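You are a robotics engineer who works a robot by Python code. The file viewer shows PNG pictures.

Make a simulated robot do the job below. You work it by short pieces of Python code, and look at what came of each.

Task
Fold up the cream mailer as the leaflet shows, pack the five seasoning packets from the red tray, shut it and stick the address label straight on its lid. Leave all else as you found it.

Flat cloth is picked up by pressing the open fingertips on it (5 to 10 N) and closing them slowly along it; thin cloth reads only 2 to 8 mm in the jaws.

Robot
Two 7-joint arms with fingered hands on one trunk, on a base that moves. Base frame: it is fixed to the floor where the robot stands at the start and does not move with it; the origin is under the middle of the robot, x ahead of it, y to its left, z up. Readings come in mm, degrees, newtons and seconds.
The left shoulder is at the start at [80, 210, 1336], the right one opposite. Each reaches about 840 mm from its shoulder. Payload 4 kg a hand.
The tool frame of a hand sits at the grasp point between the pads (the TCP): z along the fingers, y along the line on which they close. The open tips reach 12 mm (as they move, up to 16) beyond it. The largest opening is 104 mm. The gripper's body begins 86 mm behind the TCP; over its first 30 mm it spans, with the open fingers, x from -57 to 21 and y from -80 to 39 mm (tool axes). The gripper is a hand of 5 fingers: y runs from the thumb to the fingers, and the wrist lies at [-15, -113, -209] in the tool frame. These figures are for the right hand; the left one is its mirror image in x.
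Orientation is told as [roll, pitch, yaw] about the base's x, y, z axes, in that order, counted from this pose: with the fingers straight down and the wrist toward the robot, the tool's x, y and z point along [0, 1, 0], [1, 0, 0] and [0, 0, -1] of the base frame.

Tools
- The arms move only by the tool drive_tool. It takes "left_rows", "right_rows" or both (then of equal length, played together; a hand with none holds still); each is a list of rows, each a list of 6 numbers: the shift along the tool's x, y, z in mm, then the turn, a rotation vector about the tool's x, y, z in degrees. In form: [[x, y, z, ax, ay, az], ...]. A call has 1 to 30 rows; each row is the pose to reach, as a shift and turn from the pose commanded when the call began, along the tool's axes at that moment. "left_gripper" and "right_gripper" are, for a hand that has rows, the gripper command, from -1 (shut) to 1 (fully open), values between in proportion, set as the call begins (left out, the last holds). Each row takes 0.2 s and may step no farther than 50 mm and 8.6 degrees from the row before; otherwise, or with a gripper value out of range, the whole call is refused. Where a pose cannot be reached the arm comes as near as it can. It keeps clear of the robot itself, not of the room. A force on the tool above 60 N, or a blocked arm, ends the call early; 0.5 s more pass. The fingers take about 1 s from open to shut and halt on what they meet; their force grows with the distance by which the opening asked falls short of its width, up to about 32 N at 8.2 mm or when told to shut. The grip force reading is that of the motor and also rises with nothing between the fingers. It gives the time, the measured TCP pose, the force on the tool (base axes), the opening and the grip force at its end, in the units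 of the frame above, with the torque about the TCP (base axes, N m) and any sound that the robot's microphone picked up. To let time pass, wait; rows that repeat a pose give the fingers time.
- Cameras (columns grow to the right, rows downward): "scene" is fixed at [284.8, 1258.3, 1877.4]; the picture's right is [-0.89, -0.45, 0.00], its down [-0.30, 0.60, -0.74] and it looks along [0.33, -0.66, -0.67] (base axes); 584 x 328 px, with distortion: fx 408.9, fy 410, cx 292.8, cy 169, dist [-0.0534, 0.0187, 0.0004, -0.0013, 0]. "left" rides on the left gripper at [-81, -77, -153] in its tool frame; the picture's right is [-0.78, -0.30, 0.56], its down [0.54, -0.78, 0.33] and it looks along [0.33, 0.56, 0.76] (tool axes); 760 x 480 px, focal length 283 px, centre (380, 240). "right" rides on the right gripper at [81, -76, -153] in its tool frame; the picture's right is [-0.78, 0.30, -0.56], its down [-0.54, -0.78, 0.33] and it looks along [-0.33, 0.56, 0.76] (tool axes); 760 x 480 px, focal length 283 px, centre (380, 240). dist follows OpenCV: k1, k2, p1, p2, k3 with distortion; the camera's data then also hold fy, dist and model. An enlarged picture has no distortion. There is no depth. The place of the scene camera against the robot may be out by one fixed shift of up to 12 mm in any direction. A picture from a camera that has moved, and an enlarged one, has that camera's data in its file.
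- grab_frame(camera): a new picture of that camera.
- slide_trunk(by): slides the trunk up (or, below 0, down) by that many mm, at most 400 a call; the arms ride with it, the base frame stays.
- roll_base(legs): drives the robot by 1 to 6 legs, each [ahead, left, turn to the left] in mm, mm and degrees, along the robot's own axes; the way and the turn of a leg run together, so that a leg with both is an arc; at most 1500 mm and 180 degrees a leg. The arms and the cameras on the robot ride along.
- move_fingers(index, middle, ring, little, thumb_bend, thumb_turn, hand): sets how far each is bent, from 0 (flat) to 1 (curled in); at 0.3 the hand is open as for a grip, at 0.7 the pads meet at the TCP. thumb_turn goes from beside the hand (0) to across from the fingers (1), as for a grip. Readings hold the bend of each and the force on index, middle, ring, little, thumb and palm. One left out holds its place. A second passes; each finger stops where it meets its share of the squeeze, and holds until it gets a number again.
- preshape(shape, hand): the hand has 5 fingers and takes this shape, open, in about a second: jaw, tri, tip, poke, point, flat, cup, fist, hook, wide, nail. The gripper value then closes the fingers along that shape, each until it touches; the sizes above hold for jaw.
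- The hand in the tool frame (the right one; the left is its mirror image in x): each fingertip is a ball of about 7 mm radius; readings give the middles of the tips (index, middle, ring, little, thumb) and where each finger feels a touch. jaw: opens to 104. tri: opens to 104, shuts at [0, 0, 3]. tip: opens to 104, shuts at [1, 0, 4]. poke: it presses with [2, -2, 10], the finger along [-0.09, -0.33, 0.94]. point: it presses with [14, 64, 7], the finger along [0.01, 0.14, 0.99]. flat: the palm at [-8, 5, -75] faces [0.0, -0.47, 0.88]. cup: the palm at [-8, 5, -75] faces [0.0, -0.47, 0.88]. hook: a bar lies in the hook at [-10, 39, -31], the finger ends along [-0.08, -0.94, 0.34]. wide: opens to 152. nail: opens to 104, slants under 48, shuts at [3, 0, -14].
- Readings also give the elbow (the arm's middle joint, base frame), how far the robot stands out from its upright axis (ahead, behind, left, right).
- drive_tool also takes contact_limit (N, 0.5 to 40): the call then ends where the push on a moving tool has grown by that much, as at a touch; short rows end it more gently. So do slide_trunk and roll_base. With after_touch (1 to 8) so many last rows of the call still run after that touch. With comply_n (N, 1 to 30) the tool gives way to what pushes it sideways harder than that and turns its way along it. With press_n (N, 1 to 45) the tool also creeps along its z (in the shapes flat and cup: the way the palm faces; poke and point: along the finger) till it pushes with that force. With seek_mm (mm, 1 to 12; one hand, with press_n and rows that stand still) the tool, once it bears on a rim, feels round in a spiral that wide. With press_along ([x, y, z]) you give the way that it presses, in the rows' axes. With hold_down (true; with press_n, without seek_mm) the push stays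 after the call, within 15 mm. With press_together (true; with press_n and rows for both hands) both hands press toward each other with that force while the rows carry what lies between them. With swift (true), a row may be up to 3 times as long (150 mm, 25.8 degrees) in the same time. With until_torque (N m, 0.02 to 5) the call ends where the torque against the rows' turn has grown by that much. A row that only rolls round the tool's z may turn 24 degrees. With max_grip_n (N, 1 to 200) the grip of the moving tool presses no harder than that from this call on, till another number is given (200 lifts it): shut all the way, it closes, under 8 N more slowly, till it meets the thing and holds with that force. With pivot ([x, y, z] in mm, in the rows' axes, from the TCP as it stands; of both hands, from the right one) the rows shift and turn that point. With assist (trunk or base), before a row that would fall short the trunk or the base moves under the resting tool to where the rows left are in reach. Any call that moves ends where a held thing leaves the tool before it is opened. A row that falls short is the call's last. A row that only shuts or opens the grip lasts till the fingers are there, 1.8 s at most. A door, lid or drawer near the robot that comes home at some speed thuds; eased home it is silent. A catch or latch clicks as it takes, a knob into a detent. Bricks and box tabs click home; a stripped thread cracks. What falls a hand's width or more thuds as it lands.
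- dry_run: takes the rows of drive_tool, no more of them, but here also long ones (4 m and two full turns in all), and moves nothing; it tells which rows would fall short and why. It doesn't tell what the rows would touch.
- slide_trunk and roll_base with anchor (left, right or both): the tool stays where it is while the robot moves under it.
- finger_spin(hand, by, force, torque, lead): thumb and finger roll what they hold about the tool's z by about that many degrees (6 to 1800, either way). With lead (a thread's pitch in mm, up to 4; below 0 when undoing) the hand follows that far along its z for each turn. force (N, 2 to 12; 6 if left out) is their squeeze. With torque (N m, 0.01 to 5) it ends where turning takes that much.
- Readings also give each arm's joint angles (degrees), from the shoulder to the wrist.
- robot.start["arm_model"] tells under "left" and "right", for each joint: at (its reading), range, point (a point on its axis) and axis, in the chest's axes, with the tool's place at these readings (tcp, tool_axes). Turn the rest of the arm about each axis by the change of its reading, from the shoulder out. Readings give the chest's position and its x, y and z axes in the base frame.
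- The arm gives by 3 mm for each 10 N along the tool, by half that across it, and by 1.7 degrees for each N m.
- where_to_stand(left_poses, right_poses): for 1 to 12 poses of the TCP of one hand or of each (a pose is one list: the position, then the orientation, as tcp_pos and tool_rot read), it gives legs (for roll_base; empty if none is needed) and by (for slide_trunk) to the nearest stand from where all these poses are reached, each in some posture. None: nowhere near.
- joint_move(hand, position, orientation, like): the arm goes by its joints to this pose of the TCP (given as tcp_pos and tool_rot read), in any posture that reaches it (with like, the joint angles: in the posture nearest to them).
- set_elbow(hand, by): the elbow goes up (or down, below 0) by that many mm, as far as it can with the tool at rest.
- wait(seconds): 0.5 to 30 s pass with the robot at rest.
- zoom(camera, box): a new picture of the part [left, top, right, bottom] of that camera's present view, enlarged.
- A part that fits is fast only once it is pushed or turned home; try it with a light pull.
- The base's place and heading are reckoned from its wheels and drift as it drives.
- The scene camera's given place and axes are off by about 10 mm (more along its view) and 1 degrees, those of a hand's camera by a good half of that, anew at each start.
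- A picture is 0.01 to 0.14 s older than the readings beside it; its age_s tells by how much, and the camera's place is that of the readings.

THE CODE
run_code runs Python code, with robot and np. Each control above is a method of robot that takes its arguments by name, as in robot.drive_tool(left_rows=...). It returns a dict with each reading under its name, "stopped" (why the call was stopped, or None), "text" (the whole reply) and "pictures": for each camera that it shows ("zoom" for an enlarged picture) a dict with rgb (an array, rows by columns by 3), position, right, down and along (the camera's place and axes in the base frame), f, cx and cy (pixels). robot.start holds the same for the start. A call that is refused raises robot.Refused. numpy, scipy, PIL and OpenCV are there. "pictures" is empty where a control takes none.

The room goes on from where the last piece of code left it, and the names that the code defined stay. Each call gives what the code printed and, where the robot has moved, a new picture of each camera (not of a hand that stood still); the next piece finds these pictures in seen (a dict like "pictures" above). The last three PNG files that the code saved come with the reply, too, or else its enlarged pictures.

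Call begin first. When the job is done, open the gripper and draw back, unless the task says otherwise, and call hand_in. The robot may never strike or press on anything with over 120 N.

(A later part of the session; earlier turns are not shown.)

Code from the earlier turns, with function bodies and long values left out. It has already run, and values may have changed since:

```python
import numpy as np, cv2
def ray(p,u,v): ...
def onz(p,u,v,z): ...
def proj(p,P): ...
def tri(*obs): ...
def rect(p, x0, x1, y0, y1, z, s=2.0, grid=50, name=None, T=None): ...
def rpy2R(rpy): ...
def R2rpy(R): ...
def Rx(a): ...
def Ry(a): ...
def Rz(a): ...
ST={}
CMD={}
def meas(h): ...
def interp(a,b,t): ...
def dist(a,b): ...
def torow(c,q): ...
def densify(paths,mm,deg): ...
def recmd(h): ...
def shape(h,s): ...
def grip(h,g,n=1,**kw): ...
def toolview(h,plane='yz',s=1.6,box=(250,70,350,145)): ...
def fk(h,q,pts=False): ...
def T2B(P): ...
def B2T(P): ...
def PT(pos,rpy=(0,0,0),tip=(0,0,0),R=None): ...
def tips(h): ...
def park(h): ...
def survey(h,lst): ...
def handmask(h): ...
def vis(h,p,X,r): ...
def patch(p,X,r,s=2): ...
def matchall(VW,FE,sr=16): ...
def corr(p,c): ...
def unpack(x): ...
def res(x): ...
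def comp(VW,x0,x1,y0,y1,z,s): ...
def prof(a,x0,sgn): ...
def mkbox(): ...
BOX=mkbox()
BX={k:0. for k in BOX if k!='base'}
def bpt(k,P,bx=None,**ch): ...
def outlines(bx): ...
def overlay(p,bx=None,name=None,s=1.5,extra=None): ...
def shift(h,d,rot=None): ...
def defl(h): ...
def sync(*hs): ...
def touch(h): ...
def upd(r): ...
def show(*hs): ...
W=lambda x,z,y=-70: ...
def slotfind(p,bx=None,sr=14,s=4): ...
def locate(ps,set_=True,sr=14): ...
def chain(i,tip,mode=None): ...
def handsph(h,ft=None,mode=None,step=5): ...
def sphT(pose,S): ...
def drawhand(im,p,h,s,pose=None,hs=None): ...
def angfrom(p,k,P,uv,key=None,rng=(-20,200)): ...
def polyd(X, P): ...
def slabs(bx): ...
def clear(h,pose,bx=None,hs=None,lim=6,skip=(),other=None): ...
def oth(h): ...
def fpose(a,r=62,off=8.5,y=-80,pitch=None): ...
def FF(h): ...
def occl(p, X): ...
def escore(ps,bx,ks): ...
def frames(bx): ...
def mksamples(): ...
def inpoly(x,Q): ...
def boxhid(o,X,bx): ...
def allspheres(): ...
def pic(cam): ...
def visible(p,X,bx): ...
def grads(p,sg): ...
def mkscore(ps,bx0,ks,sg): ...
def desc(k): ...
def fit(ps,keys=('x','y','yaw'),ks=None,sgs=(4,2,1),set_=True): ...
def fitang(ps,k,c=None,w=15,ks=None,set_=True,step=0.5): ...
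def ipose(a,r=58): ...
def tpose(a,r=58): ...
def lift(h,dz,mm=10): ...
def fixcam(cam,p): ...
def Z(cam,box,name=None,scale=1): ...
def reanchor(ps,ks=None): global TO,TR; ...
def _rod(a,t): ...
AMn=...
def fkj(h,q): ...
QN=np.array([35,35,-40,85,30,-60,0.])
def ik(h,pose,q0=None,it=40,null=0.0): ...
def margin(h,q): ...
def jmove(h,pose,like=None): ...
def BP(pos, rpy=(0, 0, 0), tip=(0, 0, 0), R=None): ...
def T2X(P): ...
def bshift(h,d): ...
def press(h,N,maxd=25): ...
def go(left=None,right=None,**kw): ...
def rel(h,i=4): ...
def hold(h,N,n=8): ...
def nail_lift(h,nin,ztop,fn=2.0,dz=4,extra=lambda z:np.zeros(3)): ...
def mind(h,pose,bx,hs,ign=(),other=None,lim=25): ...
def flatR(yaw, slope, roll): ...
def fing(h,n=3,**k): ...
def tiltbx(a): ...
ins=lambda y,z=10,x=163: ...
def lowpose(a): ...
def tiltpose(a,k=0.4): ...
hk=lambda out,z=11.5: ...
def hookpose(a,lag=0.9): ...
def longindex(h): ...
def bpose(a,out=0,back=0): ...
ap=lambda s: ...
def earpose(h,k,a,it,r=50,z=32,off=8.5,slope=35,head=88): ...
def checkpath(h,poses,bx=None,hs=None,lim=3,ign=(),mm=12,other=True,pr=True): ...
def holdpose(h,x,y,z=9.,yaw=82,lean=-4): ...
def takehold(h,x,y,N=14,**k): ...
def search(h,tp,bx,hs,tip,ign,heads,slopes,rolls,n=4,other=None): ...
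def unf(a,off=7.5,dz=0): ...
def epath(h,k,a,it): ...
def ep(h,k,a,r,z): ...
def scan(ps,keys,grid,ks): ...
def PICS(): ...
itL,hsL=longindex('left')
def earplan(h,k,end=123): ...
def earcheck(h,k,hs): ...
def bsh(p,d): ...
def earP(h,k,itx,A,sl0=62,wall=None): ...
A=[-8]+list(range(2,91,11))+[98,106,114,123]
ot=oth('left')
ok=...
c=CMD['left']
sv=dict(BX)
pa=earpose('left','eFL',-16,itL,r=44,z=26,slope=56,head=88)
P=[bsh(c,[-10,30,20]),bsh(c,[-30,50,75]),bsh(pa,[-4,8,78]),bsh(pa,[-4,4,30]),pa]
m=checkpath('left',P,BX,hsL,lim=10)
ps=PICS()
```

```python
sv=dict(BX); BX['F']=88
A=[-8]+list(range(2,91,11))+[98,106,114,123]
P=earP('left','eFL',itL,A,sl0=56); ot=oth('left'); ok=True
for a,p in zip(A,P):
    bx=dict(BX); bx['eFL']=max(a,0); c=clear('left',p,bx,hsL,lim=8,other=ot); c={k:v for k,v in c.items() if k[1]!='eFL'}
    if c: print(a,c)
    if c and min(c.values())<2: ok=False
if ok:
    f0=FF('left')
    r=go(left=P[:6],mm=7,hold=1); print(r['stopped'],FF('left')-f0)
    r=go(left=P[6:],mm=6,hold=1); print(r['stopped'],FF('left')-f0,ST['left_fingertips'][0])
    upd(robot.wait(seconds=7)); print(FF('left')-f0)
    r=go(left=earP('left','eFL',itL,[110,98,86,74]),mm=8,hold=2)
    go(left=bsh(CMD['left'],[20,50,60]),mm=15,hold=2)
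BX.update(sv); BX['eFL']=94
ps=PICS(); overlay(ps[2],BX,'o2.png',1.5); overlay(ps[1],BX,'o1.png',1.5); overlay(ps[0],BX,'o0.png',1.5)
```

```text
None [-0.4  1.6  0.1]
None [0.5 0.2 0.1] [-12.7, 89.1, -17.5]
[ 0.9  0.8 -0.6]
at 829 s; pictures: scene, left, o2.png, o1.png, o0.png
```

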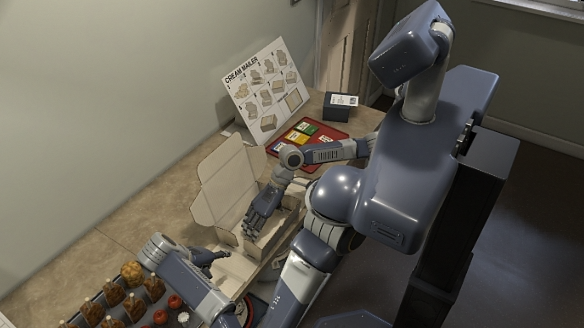

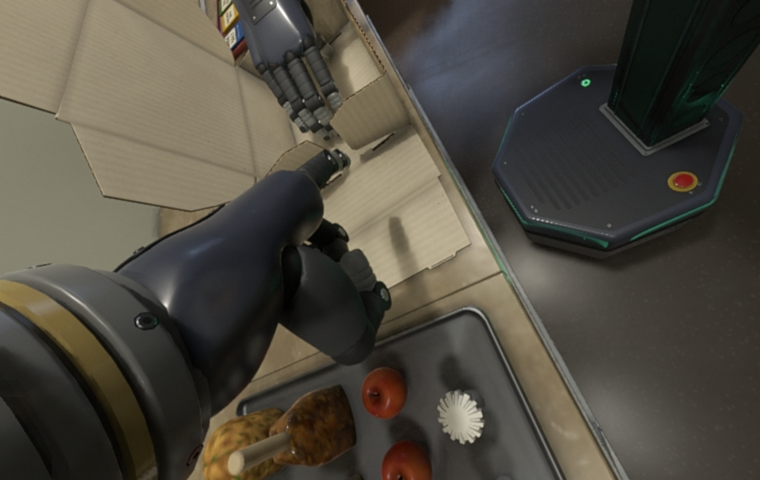

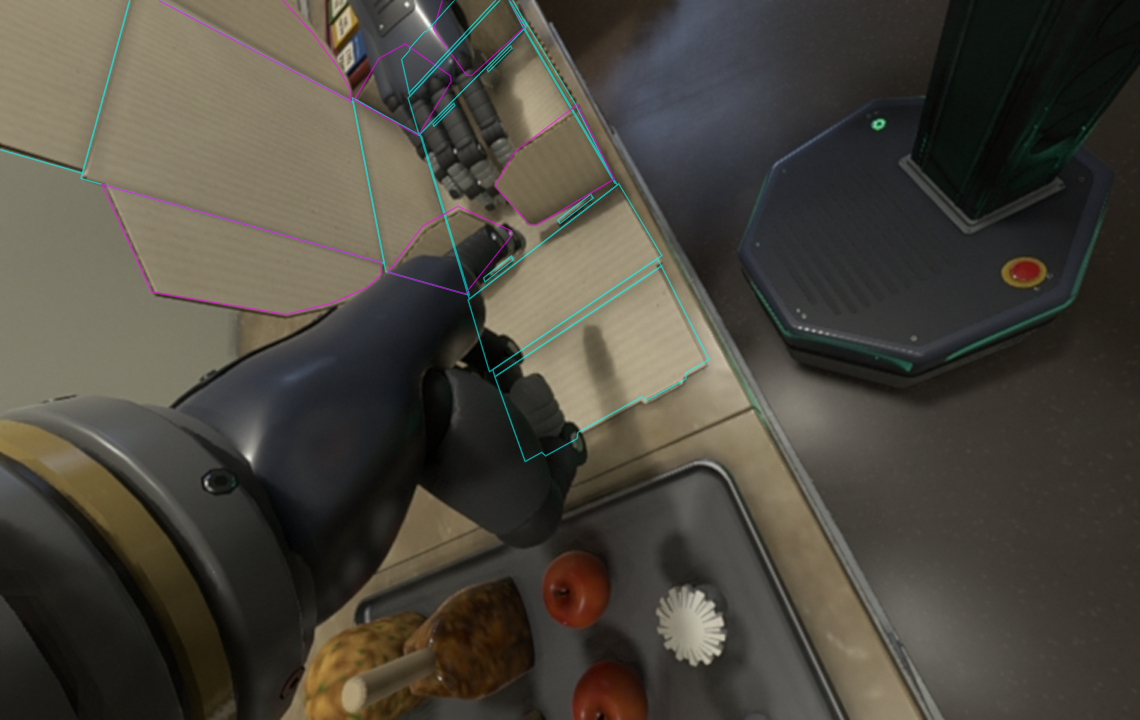

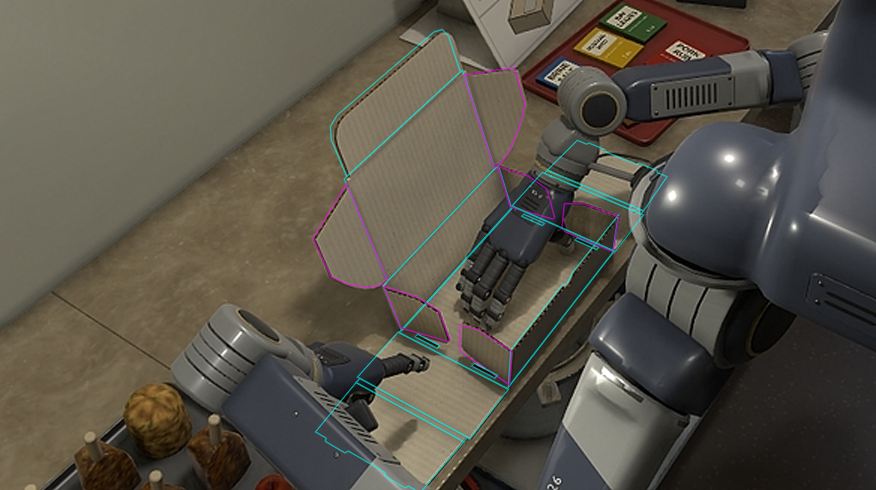

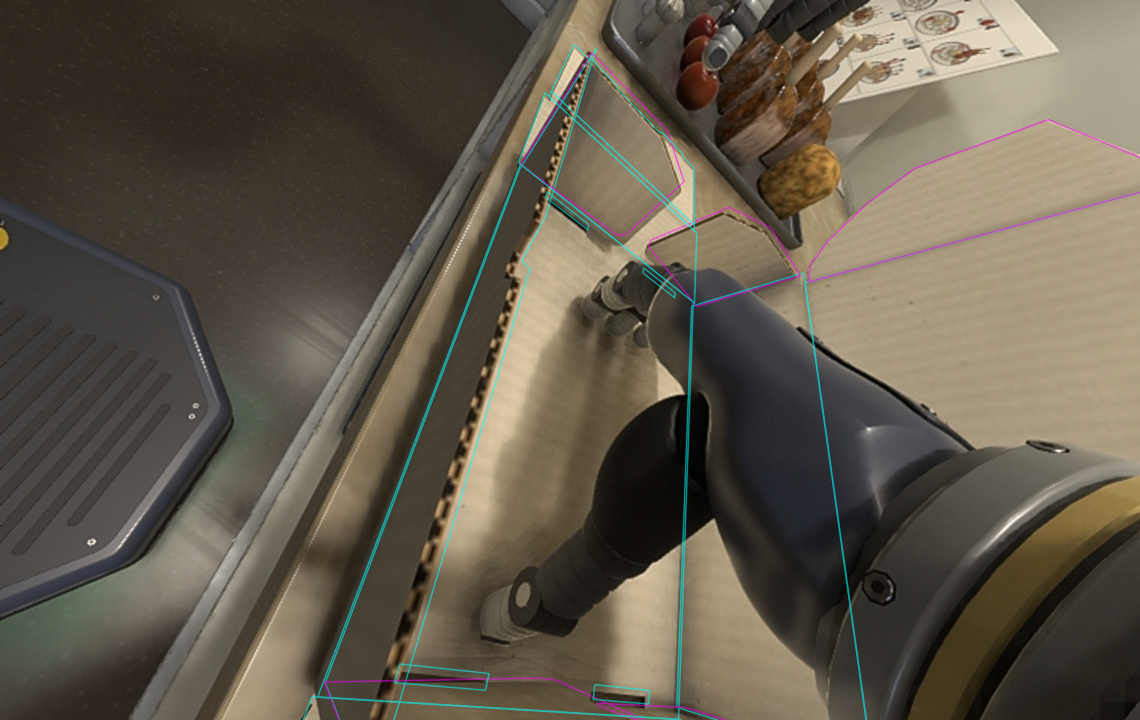

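```python
BX['F']=82; BX['eFL']=93.5
ft=np.array(ST['right_fingertips']); print(ft)
recmd('right'); lift('right',10,3); upd(robot.wait(seconds=.5)); ft=np.array(ST['right_fingertips']); print(ft, FF('right'))
hsR=handsph('right')
def pullpose(x,y=-17,z=14,lean=10,yaw=87.6): return holdpose('right',x,y,z,yaw=yaw,lean=lean)
for lean in(0,5,10):
    p=pullpose(-64,lean=lean); print(lean,clear('right',p,BX,hsR,lim=8,other=oth('right')), ik('right',p)[0].round())
```

```text
[[  6.3  71.3  -5. ]
 [-11.5  71.7  -4.2]
 [-26.6  72.6  -8.7]
 [-43.7  67.6 -27.4]
 [  0.4 -71.9  -6.4]]
[[  6.3  71.3  -5. ]
 [-10.7  71.1  -4.1]
 [-26.6  72.6  -8.7]
 [-43.7  67.6 -27.4]
 [  0.1 -73.1  -6.2]] [ 0.1 -0.2  0.3]
0 {('md2', 'base'): 4.0, ('th2', 'base'): 6.1, ('ix2', 'base'): 4.9, ('ix1', 'F'): 4.1, ('th2', 'F'): 0.5, ('th1', 'F'): -2.9, ('ix0', 'F'): 4.4, ('th0', 'F'): -2.9, ('ix2', 'F'): 3.8, ('md2', 'table'): 5.5, ('th2', 'table'): 7.6, ('ix2', 'table'): 6.4} [ 43.  35. -90.  96.  60. -67. -44.]
5 {('md2', 'base'): 2.5, ('th2', 'base'): 6.1, ('rg2', 'base'): 5.7, ('ix2', 'base'): 4.9, ('ix1', 'F'): 5.6, ('th2', 'F'): 2.8, ('th1', 'F'): 2.1, ('ix0', 'F'): 7.6, ('th0', 'F'): 2.1, ('ix2', 'F'): 3.8, ('md2', 'table'): 4.0, ('th2', 'table'): 7.6, ('rg2', 'table'): 7.2, ('ix2', 'table'): 6.4} [ 39.  37. -87.  92.  65. -69. -44.]
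10 {('md2', 'base'): 1.1, ('th2', 'base'): 6.1, ('rg2', 'base'): 2.8, ('ix2', 'base'): 4.9, ('ix1', 'F'): 7.1, ('th2', 'F'): 4.3, ('th1', 'F'): 5.0, ('th0', 'F'): 7.0, ('ix2', 'F'): 3.7, ('md2', 'table'): 2.6, ('th2', 'table'): 7.6, ('rg2', 'table'): 4.3, ('ix2', 'table'): 6.4} [ 36.  38. -84.  88.  70. -71. -44.]
at 830 s; pictures: scene, right
```

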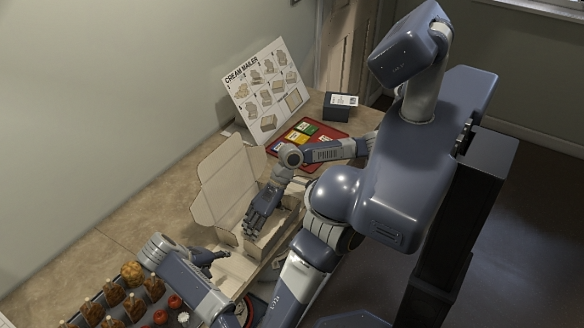

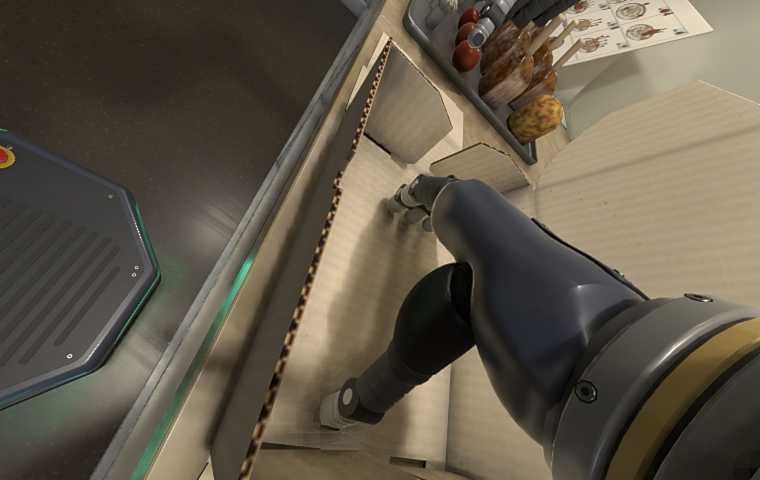

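```python
P=[pullpose(-25,y=-12,z=18,lean=11),pullpose(-66,y=-10,z=17,lean=11)]
print(checkpath('right',P,BX,hsR,lim=4))
go(right=P,mm=8,hold=1)
BX['x']=-89; BX['yaw']=0; BX['y']=0
r=go(right=pullpose(-68.3,y=-10,z=17,lean=11),mm=3,hold=2); print(r['stopped'],FF('right'))
go(right=[pullpose(-45,y=-12,z=18,lean=6)],mm=8,hold=1)
ps=PICS(); print(fit(ps,['x','y','yaw'],['base','SL','SR','IL','IR','F'],set_=False) if False else '')
overlay(ps[2],BX,'o2.png',1.5); overlay(ps[1],BX,'o1.png',1.5); overlay(ps[0],BX,'o0.png',1.5)
```

```text
path right 8 min 2.2 {('md2', 'base'): (3.8, 7), ('th2', 'F'): (2.7, 7), ('ix2', 'F'): (2.2, 7), ('th1', 'F'): (3.8, 7)} ikerr 0 q [ 34.  38. -83.  87.  71. -71. -42.]
2.2
None [ 0.8 -0.   1.1]
  !off right [4.1 0.8]

at 837 s; pictures: scene, right, o2.png, o1.png, o0.png
```

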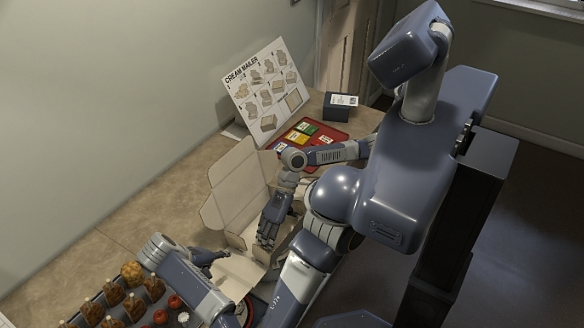

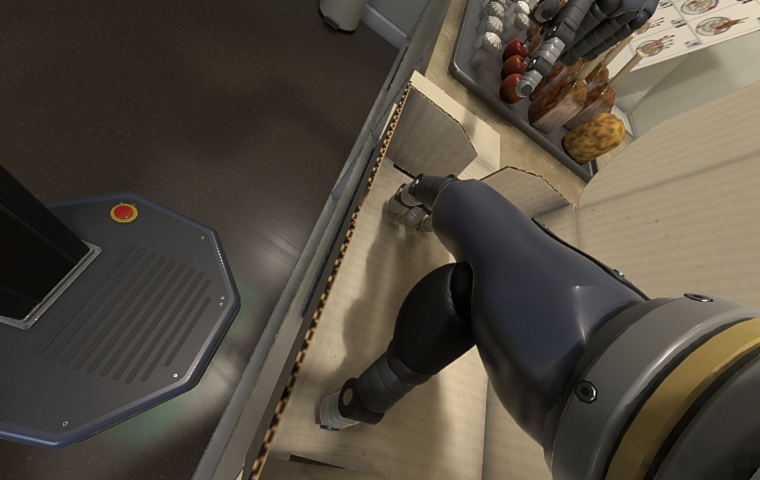

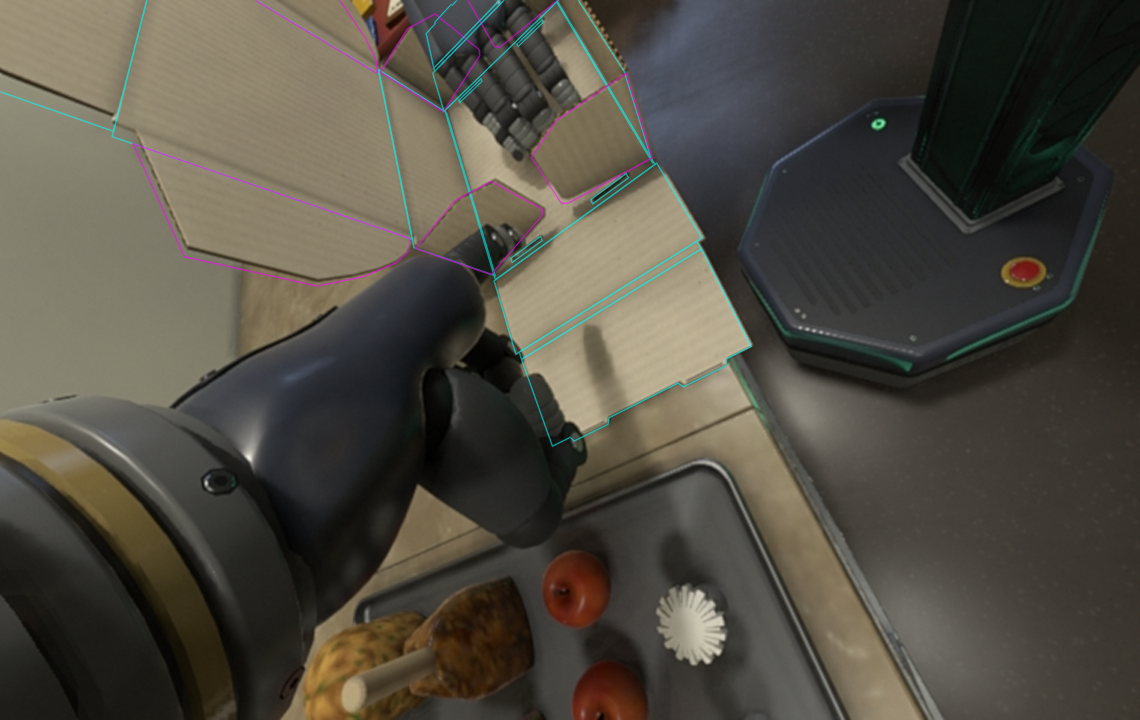

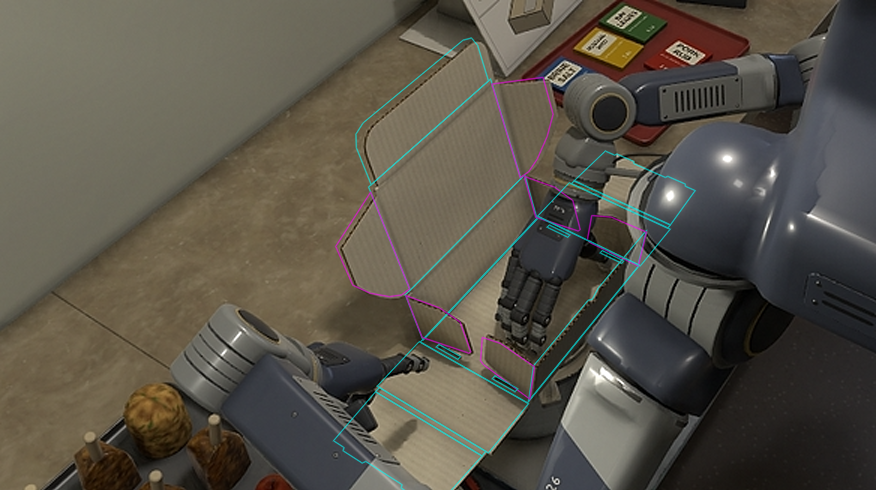

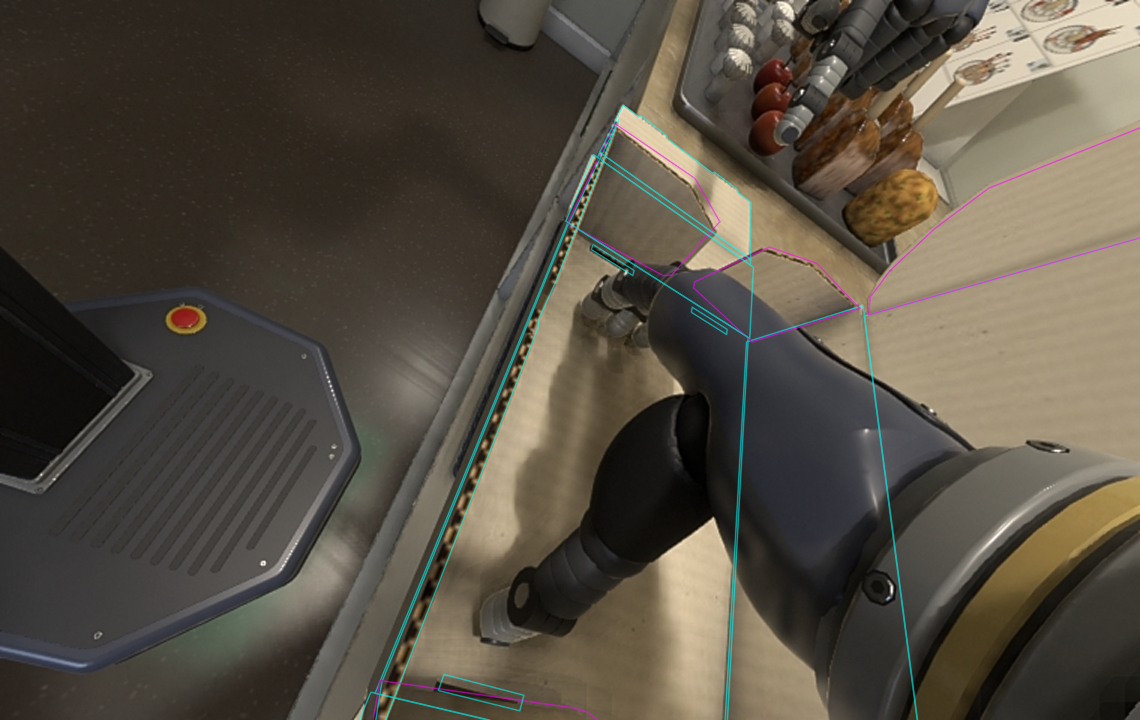

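```python
fit(ps,['x','y','yaw','B','F'],ks=['base','SL','IL','F','B','lid','tuck','DL','eFL','eBL'],sgs=(3,1.5))
go(right=holdpose('right',-14,-16,20),mm=8)
go(right=[holdpose('right',-14,-16,14)],mm=5,hold=1); go(right=[CMD['right']]*10,press_n=14); go(right=CMD['right'],hold=2); print(FF('right'),ST['right_finger forces'])
print(list(BOX))
tp=bpt('base',[-70,172,-19])
for o in search('left',tp,BX,hsL,itL,[],[-15,-30,-45,-60],[20,30,40],[-40,-20,0,20,40],n=14,other=oth('left')): print(o)
```

```text
fit {'x': -90.6, 'y': -1.4, 'yaw': -0.2, 'B': 79.4, 'F': 79.7} score 0.61 n 934
  !off right [4.9 0.7]
  !off right [4.3 0.6]
[-2.7 -3.  13.9] [0.0, 8.9, 0.0, 0.0, 4.0, 0.1]
['base', 'F', 'B', 'lid', 'tuck', 'eFL', 'eBL', 'SL', 'TL', 'IL', 'DL', 'eFR', 'eBR', 'SR', 'TR', 'IR', 'DR']
(6.3, -15, 20, -40, ('ix2', 'SL'), 2)
(6.1, -15, 20, -20, ('ix2', 'SL'), 3)
(6.0, -15, 20, 0, ('ix2', 'SL'), 3)
(6.0, -15, 20, 20, ('ix2', 'SL'), 2)
(5.2, -30, 20, -20, ('ix2', 'SL'), 3)
(5.2, -30, 20, 20, ('ix2', 'SL'), 2)
(5.1, -30, 20, 0, ('ix2', 'SL'), 2)
(3.9, -45, 20, 20, ('ix2', 'SL'), 2)
(3.6, -45, 20, -20, ('ix2', 'SL'), 3)
(3.6, -45, 20, 0, ('ix2', 'SL'), 2)
(3.3, -15, 30, -20, ('ix2', 'SL'), 3)
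(3.2, -15, 30, 0, ('ix2', 'SL'), 2)
(2.5, -30, 30, -20, ('ix2', 'SL'), 3)
(2.4, -30, 30, 0, ('ix2', 'SL'), 2)
at 843 s; pictures: scene, right
```

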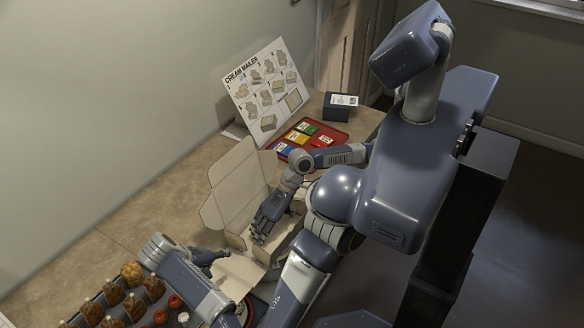

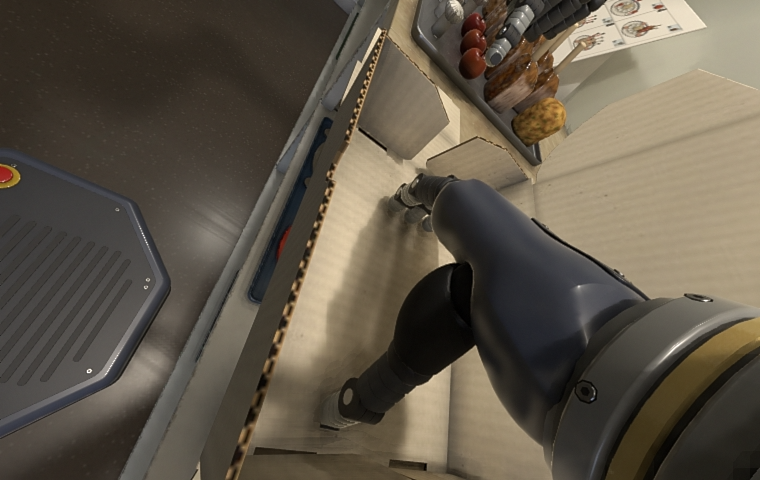

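```python
def pinchR(h,tilt,yaw=90):
    s=1 if h=='left' else -1
    return Rx(-s*tilt)@rpy2R([0,0,-s*yaw])
print(pinchR('left',45).round(2))
tests={'lift30':BP([-70,172,-19],R=flatR(-30,30,0),tip=itL),'lift60':BP([-70,172,-19],R=flatR(-55,30,0),tip=itL),'lift60up':BP([-50,125,60],R=flatR(-55,30,0),tip=itL),
 'p45a':BP([-12,200,80],R=pinchR('left',45)),'p45':BP([-12,96,78],R=pinchR('left',45)),'p0':BP([-12,112,25],R=pinchR('left',0)),'hold':BP([-14,36,9],R=Ry(-4)@rpy2R([0,0,-82]))}
for dx in(0,50,100,150):
  for dz in(0,50):
    out=[]
    for k,p in tests.items():
        pp=(p[0]+Rz(-5.5)@np.array([dx,0,dz]),p[1]); q,e=ik('left',pp,QN,null=1); out.append(f'{k}:{margin("left",q):.0f}' if e<1 else f'{k}:X{e:.0f}')
    print(dx,dz,out)
```

```text
[[ 1.   0.   0. ]
 [ 0.  -0.7 -0.7]
 [-0.   0.7 -0.7]]
0 0 ['lift30:34', 'lift60:13', 'lift60up:10', 'p45a:14', 'p45:15', 'p0:28', 'hold:27']
0 50 ['lift30:27', 'lift60:8', 'lift60up:24', 'p45a:14', 'p45:16', 'p0:33', 'hold:27']
50 0 ['lift30:37', 'lift60:16', 'lift60up:12', 'p45a:12', 'p45:22', 'p0:34', 'hold:38']
50 50 ['lift30:30', 'lift60:9', 'lift60up:5', 'p45a:13', 'p45:22', 'p0:34', 'hold:37']
100 0 ['lift30:39', 'lift60:22', 'lift60up:18', 'p45a:11', 'p45:22', 'p0:36', 'hold:43']
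100 50 ['lift30:32', 'lift60:15', 'lift60up:13', 'p45a:12', 'p45:23', 'p0:35', 'hold:41']
150 0 ['lift30:42', 'lift60:29', 'lift60up:27', 'p45a:7', 'p45:20', 'p0:37', 'hold:46']
150 50 ['lift30:34', 'lift60:23', 'lift60up:26', 'p45a:9', 'p45:22', 'p0:35', 'hold:43']
at 843 s; pictures: none, as the robot has not moved
```

```python
def sideclr(h,pose,bx,hs):
    S='L' if h=='left' else 'R'
    c=clear(h,pose,bx,hs,lim=30); return min([v for k,v in c.items() if k[1] in('S'+S,'T'+S,'I'+S)],default=30)
def liftpose(h,a,itx,hs,xt,r,head,slope,gap=0.,roll=0):
    s=1 if h=='left' else -1; k='SL' if s>0 else 'SR'; bx=dict(BX); bx[k]=a; R=Rz(BX['yaw'])@flatR(-s*head,slope,roll)
    for off in np.arange(45,8,-0.5):
        p=PT(bpt(k,[xt,s*(115.5+r),-off],bx),R=R,tip=itx)
        if sideclr(h,p,bx,hs)<=gap: break
    return p,off
def liftplan(h,itx,hs,aend=90,head=30):
    s=1 if h=='left' else -1; P=[];A=[]
    p,off=liftpose(h,0,itx,hs,-69,52,head,28,gap=4)
    P+=[bsh(p,[-32,0,60]),bsh(p,[-30,0,0]),p]; A+=[0,0,0]
    for a in [0,8,16,24,32,40,50,60,70,80,aend]:
        xt=np.interp(a,[0,30,60],[-69,-66,-50]); r=np.interp(a,[0,40,90],[52,54,58])
        p,off=liftpose(h,a,itx,hs,xt,r,np.interp(a,[0,40,80],[head,head,head+15]),28); P.append(p); A.append(a)
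    return A,P
A,P=liftplan('left',itL,hsL); ot=oth('left')
q,e=ik('left',P[1],QN,null=1); q0=ik('left',P[0],q)[0]; q=q0
for a,p in zip(A,P):
    bx=dict(BX); bx['SL']=a; q,e=ik('left',p,q); print(a,T2X(B2T(p[0]+p[1]@itL)).round(),clear('left',p,bx,hsL,lim=8,other=ot),e,round(margin('left',q)),q.round())
print(np.round(ST['left_joint angles']), AMn['left'][5].tolist())
```

```text
0 [-101.  168.   40.] {} 0.1 25 [ 36. -38.  24. 122.  59. -85. -90.]
0 [-99. 168. -19.] {} 0.1 29 [ 36. -37.  21. 110.  58. -77. -97.]
0 [-69. 168. -19.] {('ix2', 'SL'): 3.8, ('ix1', 'SL'): 3.8, ('ix2', 'table'): 6.5} 0.0 33 [ 35. -33.  17. 109.  54. -75. -92.]
0 [-69. 168. -14.] {('ix2', 'SL'): -0.1, ('ix1', 'SL'): 1.0, ('ix2', 'TL'): 7.4, ('ix1', 'TL'): 7.4, ('ix2', 'table'): 6.5} 0.0 33 [ 35. -33.  17. 110.  54. -76. -92.]
8 [-68. 169.  -7.] {('ix2', 'SL'): -0.1, ('ix1', 'SL'): 0.7, ('ix2', 'TL'): 6.0, ('ix1', 'TL'): 6.0, ('ix2', 'table'): 5.7} 0.2 33 [ 35. -33.  18. 112.  54. -77. -91.]
16 [-67. 170.   2.] {('ix2', 'SL'): -0.3, ('ix1', 'SL'): 0.4, ('ix2', 'TL'): 4.7, ('ix1', 'TL'): 4.7, ('ix2', 'table'): 5.1} 0.2 33 [ 35. -33.  18. 113.  54. -78. -89.]
24 [-67. 169.  11.] {('ix2', 'SL'): -0.3, ('ix1', 'SL'): 0.2, ('ix2', 'TL'): 3.9, ('ix1', 'TL'): 3.9, ('ix2', 'IL'): 7.3, ('ix1', 'IL'): 7.3} 0.1 32 [ 35. -33.  18. 115.  54. -79. -88.]
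32 [-65. 167.  19.] {('ix2', 'SL'): -0.2, ('ix1', 'SL'): -0.2, ('ix2', 'TL'): 2.7, ('ix1', 'TL'): 2.7, ('ix2', 'IL'): 5.9, ('ix1', 'IL'): 5.9} 0.1 30 [ 35. -33.  18. 117.  54. -80. -87.]
40 [-61. 164.  27.] {('ix2', 'SL'): -0.2, ('ix1', 'SL'): -0.2, ('ix2', 'TL'): 1.0, ('ix1', 'TL'): 1.0, ('ix2', 'IL'): 4.2, ('ix1', 'IL'): 3.4} 0.1 29 [ 35. -33.  17. 118.  53. -80. -85.]
50 [-55. 157.  38.] {('ix2', 'SL'): -0.4, ('ix1', 'SL'): -0.4, ('ix2', 'TL'): -0.4, ('ix1', 'TL'): -0.4, ('ix2', 'IL'): 2.3, ('ix1', 'IL'): 0.3, ('ix0', 'IL'): 7.5} 0.0 28 [ 33. -30.  17. 119.  52. -84. -83.]
60 [-50. 150.  45.] {('ix2', 'SL'): -0.0, ('ix1', 'SL'): 3.1, ('ix2', 'TL'): 3.0, ('ix1', 'TL'): 3.1, ('ix2', 'IL'): 4.7, ('ix1', 'IL'): 4.1} 0.0 27 [ 31. -26.  17. 119.  51. -88. -82.]
70 [-50. 142.  51.] {('ix2', 'SL'): -0.0, ('ix1', 'SL'): 6.6, ('ix2', 'TL'): 5.4, ('ix1', 'TL'): 6.6, ('ix2', 'IL'): 7.8, ('ix1', 'IL'): 7.8} 0.0 24 [ 29. -24.  17. 119.  51. -91. -82.]
80 [-50. 133.  56.] {('ix2', 'SL'): -0.0, ('ix2', 'TL'): 6.7} 0.0 21 [ 28. -22.  17. 119.  50. -94. -83.]
90 [-50. 123.  59.] {('ix2', 'eFL'): 5.1, ('ix2', 'SL'): 0.0, ('ix2', 'TL'): 7.0} 0.0 22 [ 28. -23.  15. 120.  50. -93. -81.]
[ 78.  55. -82.  91.  83. -91. -75.] [[-107.0, 107.0], [-66.0, 124.0], [-147.0, 147.0], [2.0, 147.0], [-164.0, 164.0], [-115.0, 115.0], [-172.0, 172.0]]
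at 843 s; pictures: none, as the robot has not moved
```

```python
def dry(h,P):
    r=robot.dry_run(**{h+'_rows':[torow(CMD[h],p) for p in P]}); print(r['text'][:900]); return r
for hd in(30,50):
    A,P=liftplan('left',itL,hsL,head=hd)
    pre=bsh(P[0],[0,20,70])
    r=dry('left',[pre]+P)
print({k:v for k,v in r.items() if k not in('text','pictures')})
for dx in(80,140):
  A,P=liftplan('left',itL,hsL,head=45); q=np.array(ST['left_joint angles']); ms=[]
  PP=densify({'left':[bsh(P[0],[0,20,70])]+P},20,5)['left']
  for p in PP:
    q,e=ik('left',bsh(p,[dx,0,0]),q,it=20,null=.3); ms.append((round(margin('left',q)),e))
  print(dx,min(ms),max(m[1] for m in ms),q.round())
```

```text
left hand would fall short: row 1, 2, 3, 4, 5, 6, 7, 8, 9, 10, 11, 12 (row 1: joint 1, 3 at its end (1 is at the shoulder); short by 35.0 mm and 10.0 degrees; another posture of the arm reaches the last pose; with assist the robot looks for a place from which the rows are in reach)
left fingertips at the last pose, as now bent (base frame): [[682.0, 699.0, 921.0], [633.0, 791.0, 932.0], [643.0, 804.0, 940.0], [651.0, 813.0, 947.0], [623.0, 780.0, 926.0]]
left hand would fall short: row 1, 2, 3 (row 1: joint 1, 3 at its end (1 is at the shoulder); short by 3.0 mm and 1.0 degrees; another posture of the arm reaches the last pose; with assist the robot looks for a place from which the rows are in reach)
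left fingertips at the last pose, as now bent (base frame): [[682.0, 699.0, 921.0], [668.0, 802.0, 932.0], [682.0, 811.0, 939.0], [692.0, 817.0, 946.0], [654.0, 795.0, 926.0]]
{'stopped': None, 'left hand would fall short': 'row 1, 2, 3 (row 1: joint 1, 3 at its end (1 is at the shoulder); short by 3.0 mm and 1.0 degrees; another posture of the arm reaches the last pose; with assist the robot looks for a place from which the rows are in reach)', 'left fingertips at the last pose, as now bent (base frame)': [[682.0, 699.0, 921.0], [668.0, 802.0, 932.0], [682.0, 811.0, 939.0], [692.0, 817.0, 946.0], [654.0, 795.0, 926.0]]}
80 (3, 0.0) 0.0 [  91.   65. -117.  101.   99.  -41.  -63.]
140 (3, 0.0) 0.0 [  83.   54. -101.   90.   91.  -54.  -61.]
at 843 s; pictures: scene
```

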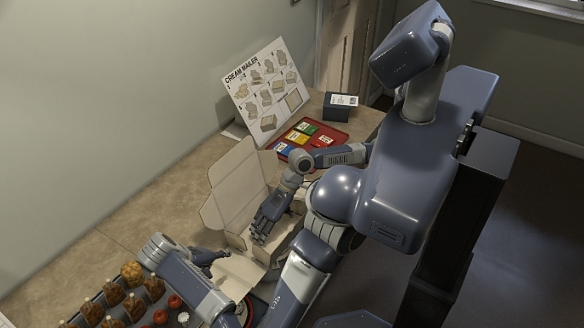

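```python
recmd('right'); lift('right',25,5); lift('right',105,20)
go(left=bsh(CMD['left'],[0,0,30]),mm=20)
ps=PICS(); fit(ps,['x','y','yaw'],sgs=(2,1))
r=upd(robot.roll_base(legs=[[-120,0,0]])); print(r['stopped']); upd(robot.wait(seconds=.5)); recmd('left'); recmd('right')
go(left=bsh(CMD['left'],[60,0,0]),right=bsh(CMD['right'],[100,0,0]),mm=25,hold=2)
ps=PICS(); reanchor(ps)
overlay(ps[2],BX,'o2.png',1.5); overlay(ps[1],BX,'o1.png',1.5); overlay(ps[0],BX,'o0.png',1.5); print(np.round(ST['left_joint angles']),np.round(ST['right_joint angles']))
```

```text
fit {'x': -89.9, 'y': -1.2, 'yaw': -0.1} score 0.52 n 1487
None
fit {'x': -91.2, 'y': -1.4, 'yaw': 0.1} score 0.51 n 1505
TO [809.  564.9 861.7] yaw -5.0562843862589375
[ 66.  61. -74.  80.  87. -92. -74.] [ 24.  53. -67.  89.  67. -74. -33.]
at 851 s; pictures: scene, right, left, o2.png, o1.png, o0.png
```

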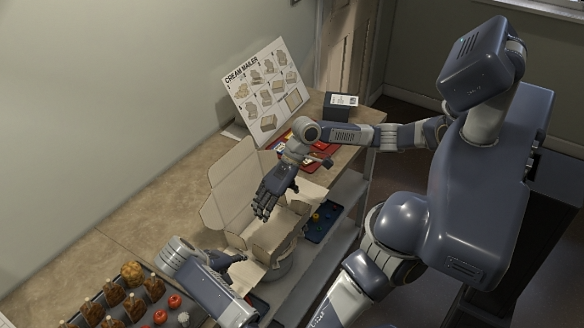

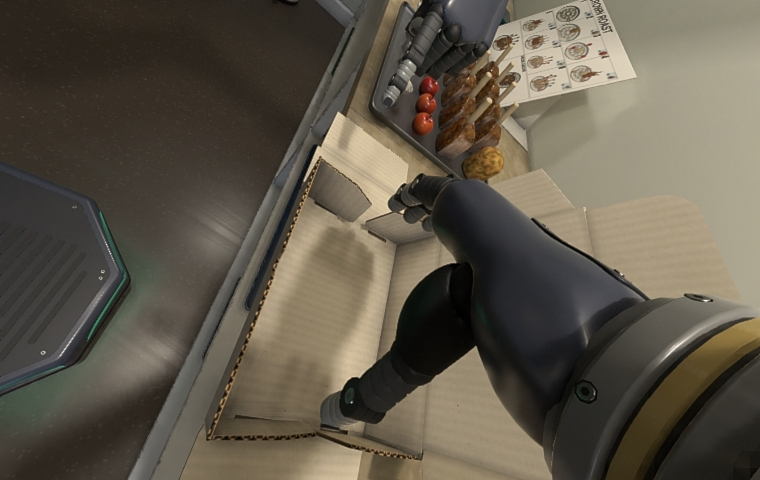

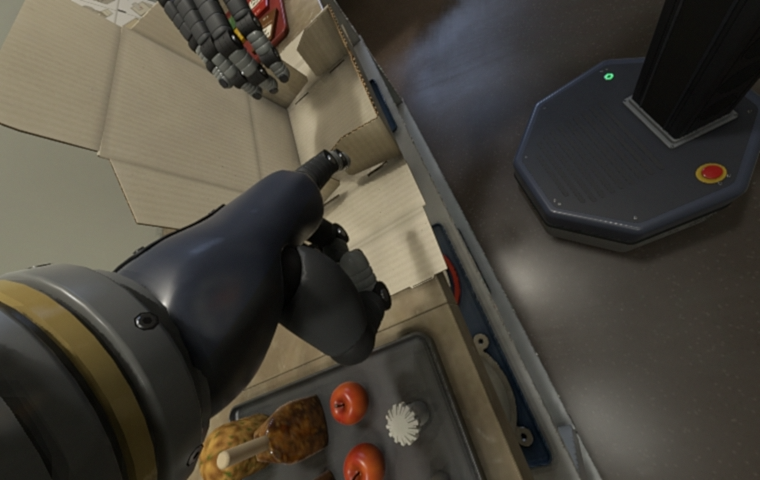

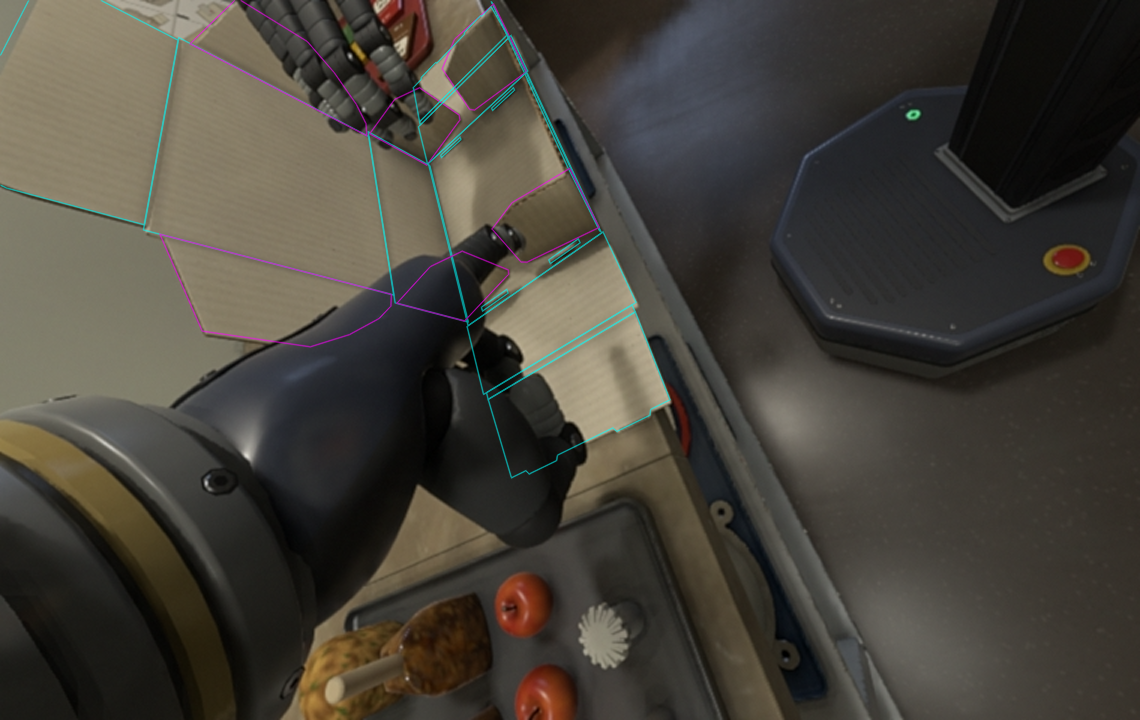

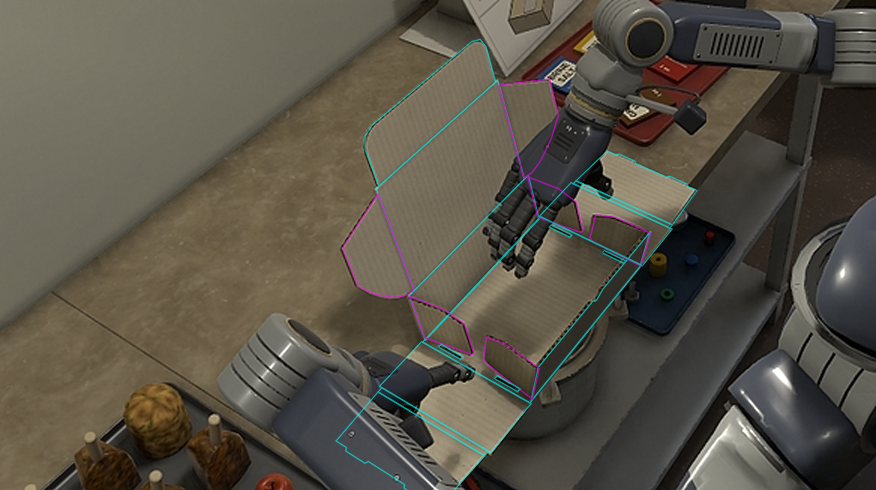

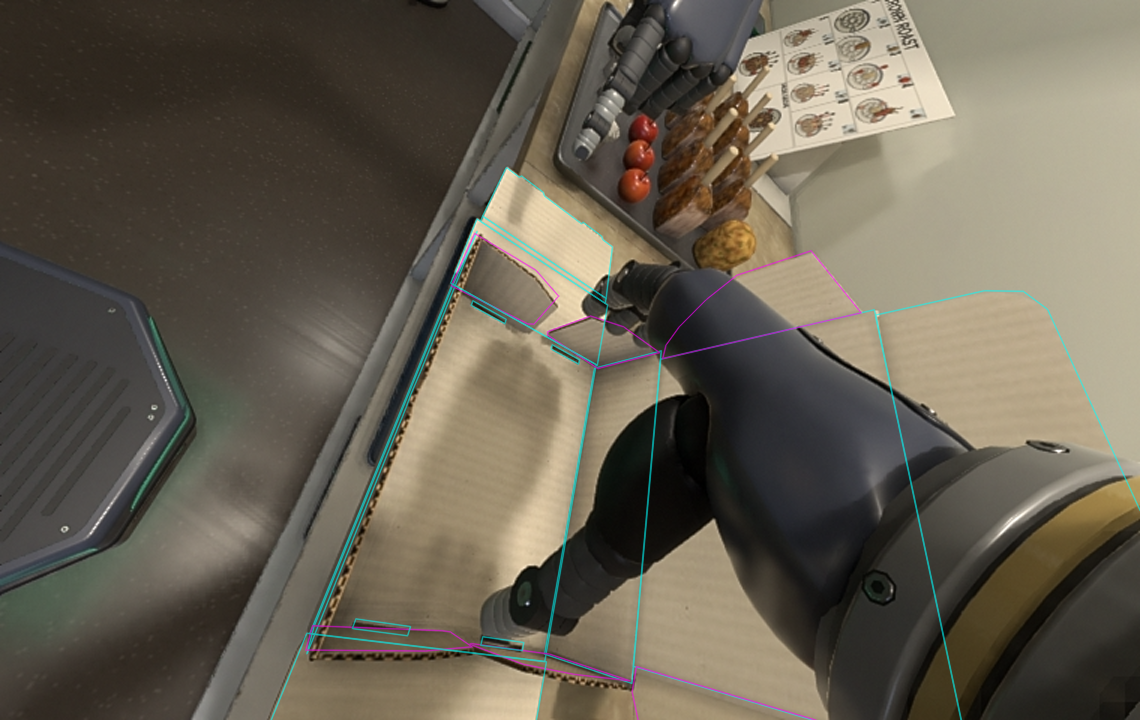

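```python
BX['eFR']=92; BX['eBR']=90; BX['F']=81
go(right=holdpose('right',-12,-14,110),mm=20)
takehold('right',-12,-14,14)
A,P=liftplan('left',itL,hsL,head=45)
pre=bsh(P[0],[0,20,70]); r=dry('left',[pre]+P)
m=checkpath('left',[pre]+P[:3],BX,hsL,lim=8)
if 'would fall short' not in r['text'] and m>3:
    go(left=[pre,P[0]],mm=20); go(left=P[1],mm=12,hold=2)
    ps=PICS(); overlay(ps[2],BX,'o2.png',1.5)
    go(left=P[2],mm=6,hold=2); print(FF('left'))
    ps=PICS(); overlay(ps[2],BX,'o3.png',1.5); overlay(ps[1],BX,'o1.png',1.5)
```

```text
!off right [5.8 0.7]
hold right [-2.5 -2.1 14. ] [0.5, 7.1, 0.0, 0.0, 6.4, 0.0]
every row is in reach
left fingertips at the last pose, as now bent (base frame): [[681.0, 699.0, 922.0], [657.0, 801.0, 932.0], [670.0, 811.0, 939.0], [680.0, 818.0, 946.0], [644.0, 793.0, 926.0]]
path left 26 min 3.8 {('ix2', 'SL'): (4.5, 25), ('ix1', 'SL'): (3.8, 25), ('ix2', 'TL'): (7.5, 25), ('ix1', 'TL'): (6.7, 25), ('ix2', 'table'): (6.1, 25)} ikerr 0.3 q [104.  -6. -60.  91.  38. -88. -91.]
[ 0.1 -0.4 -0.2]
at 864 s; pictures: scene, right, left, o2.png, o3.png, o1.png
```

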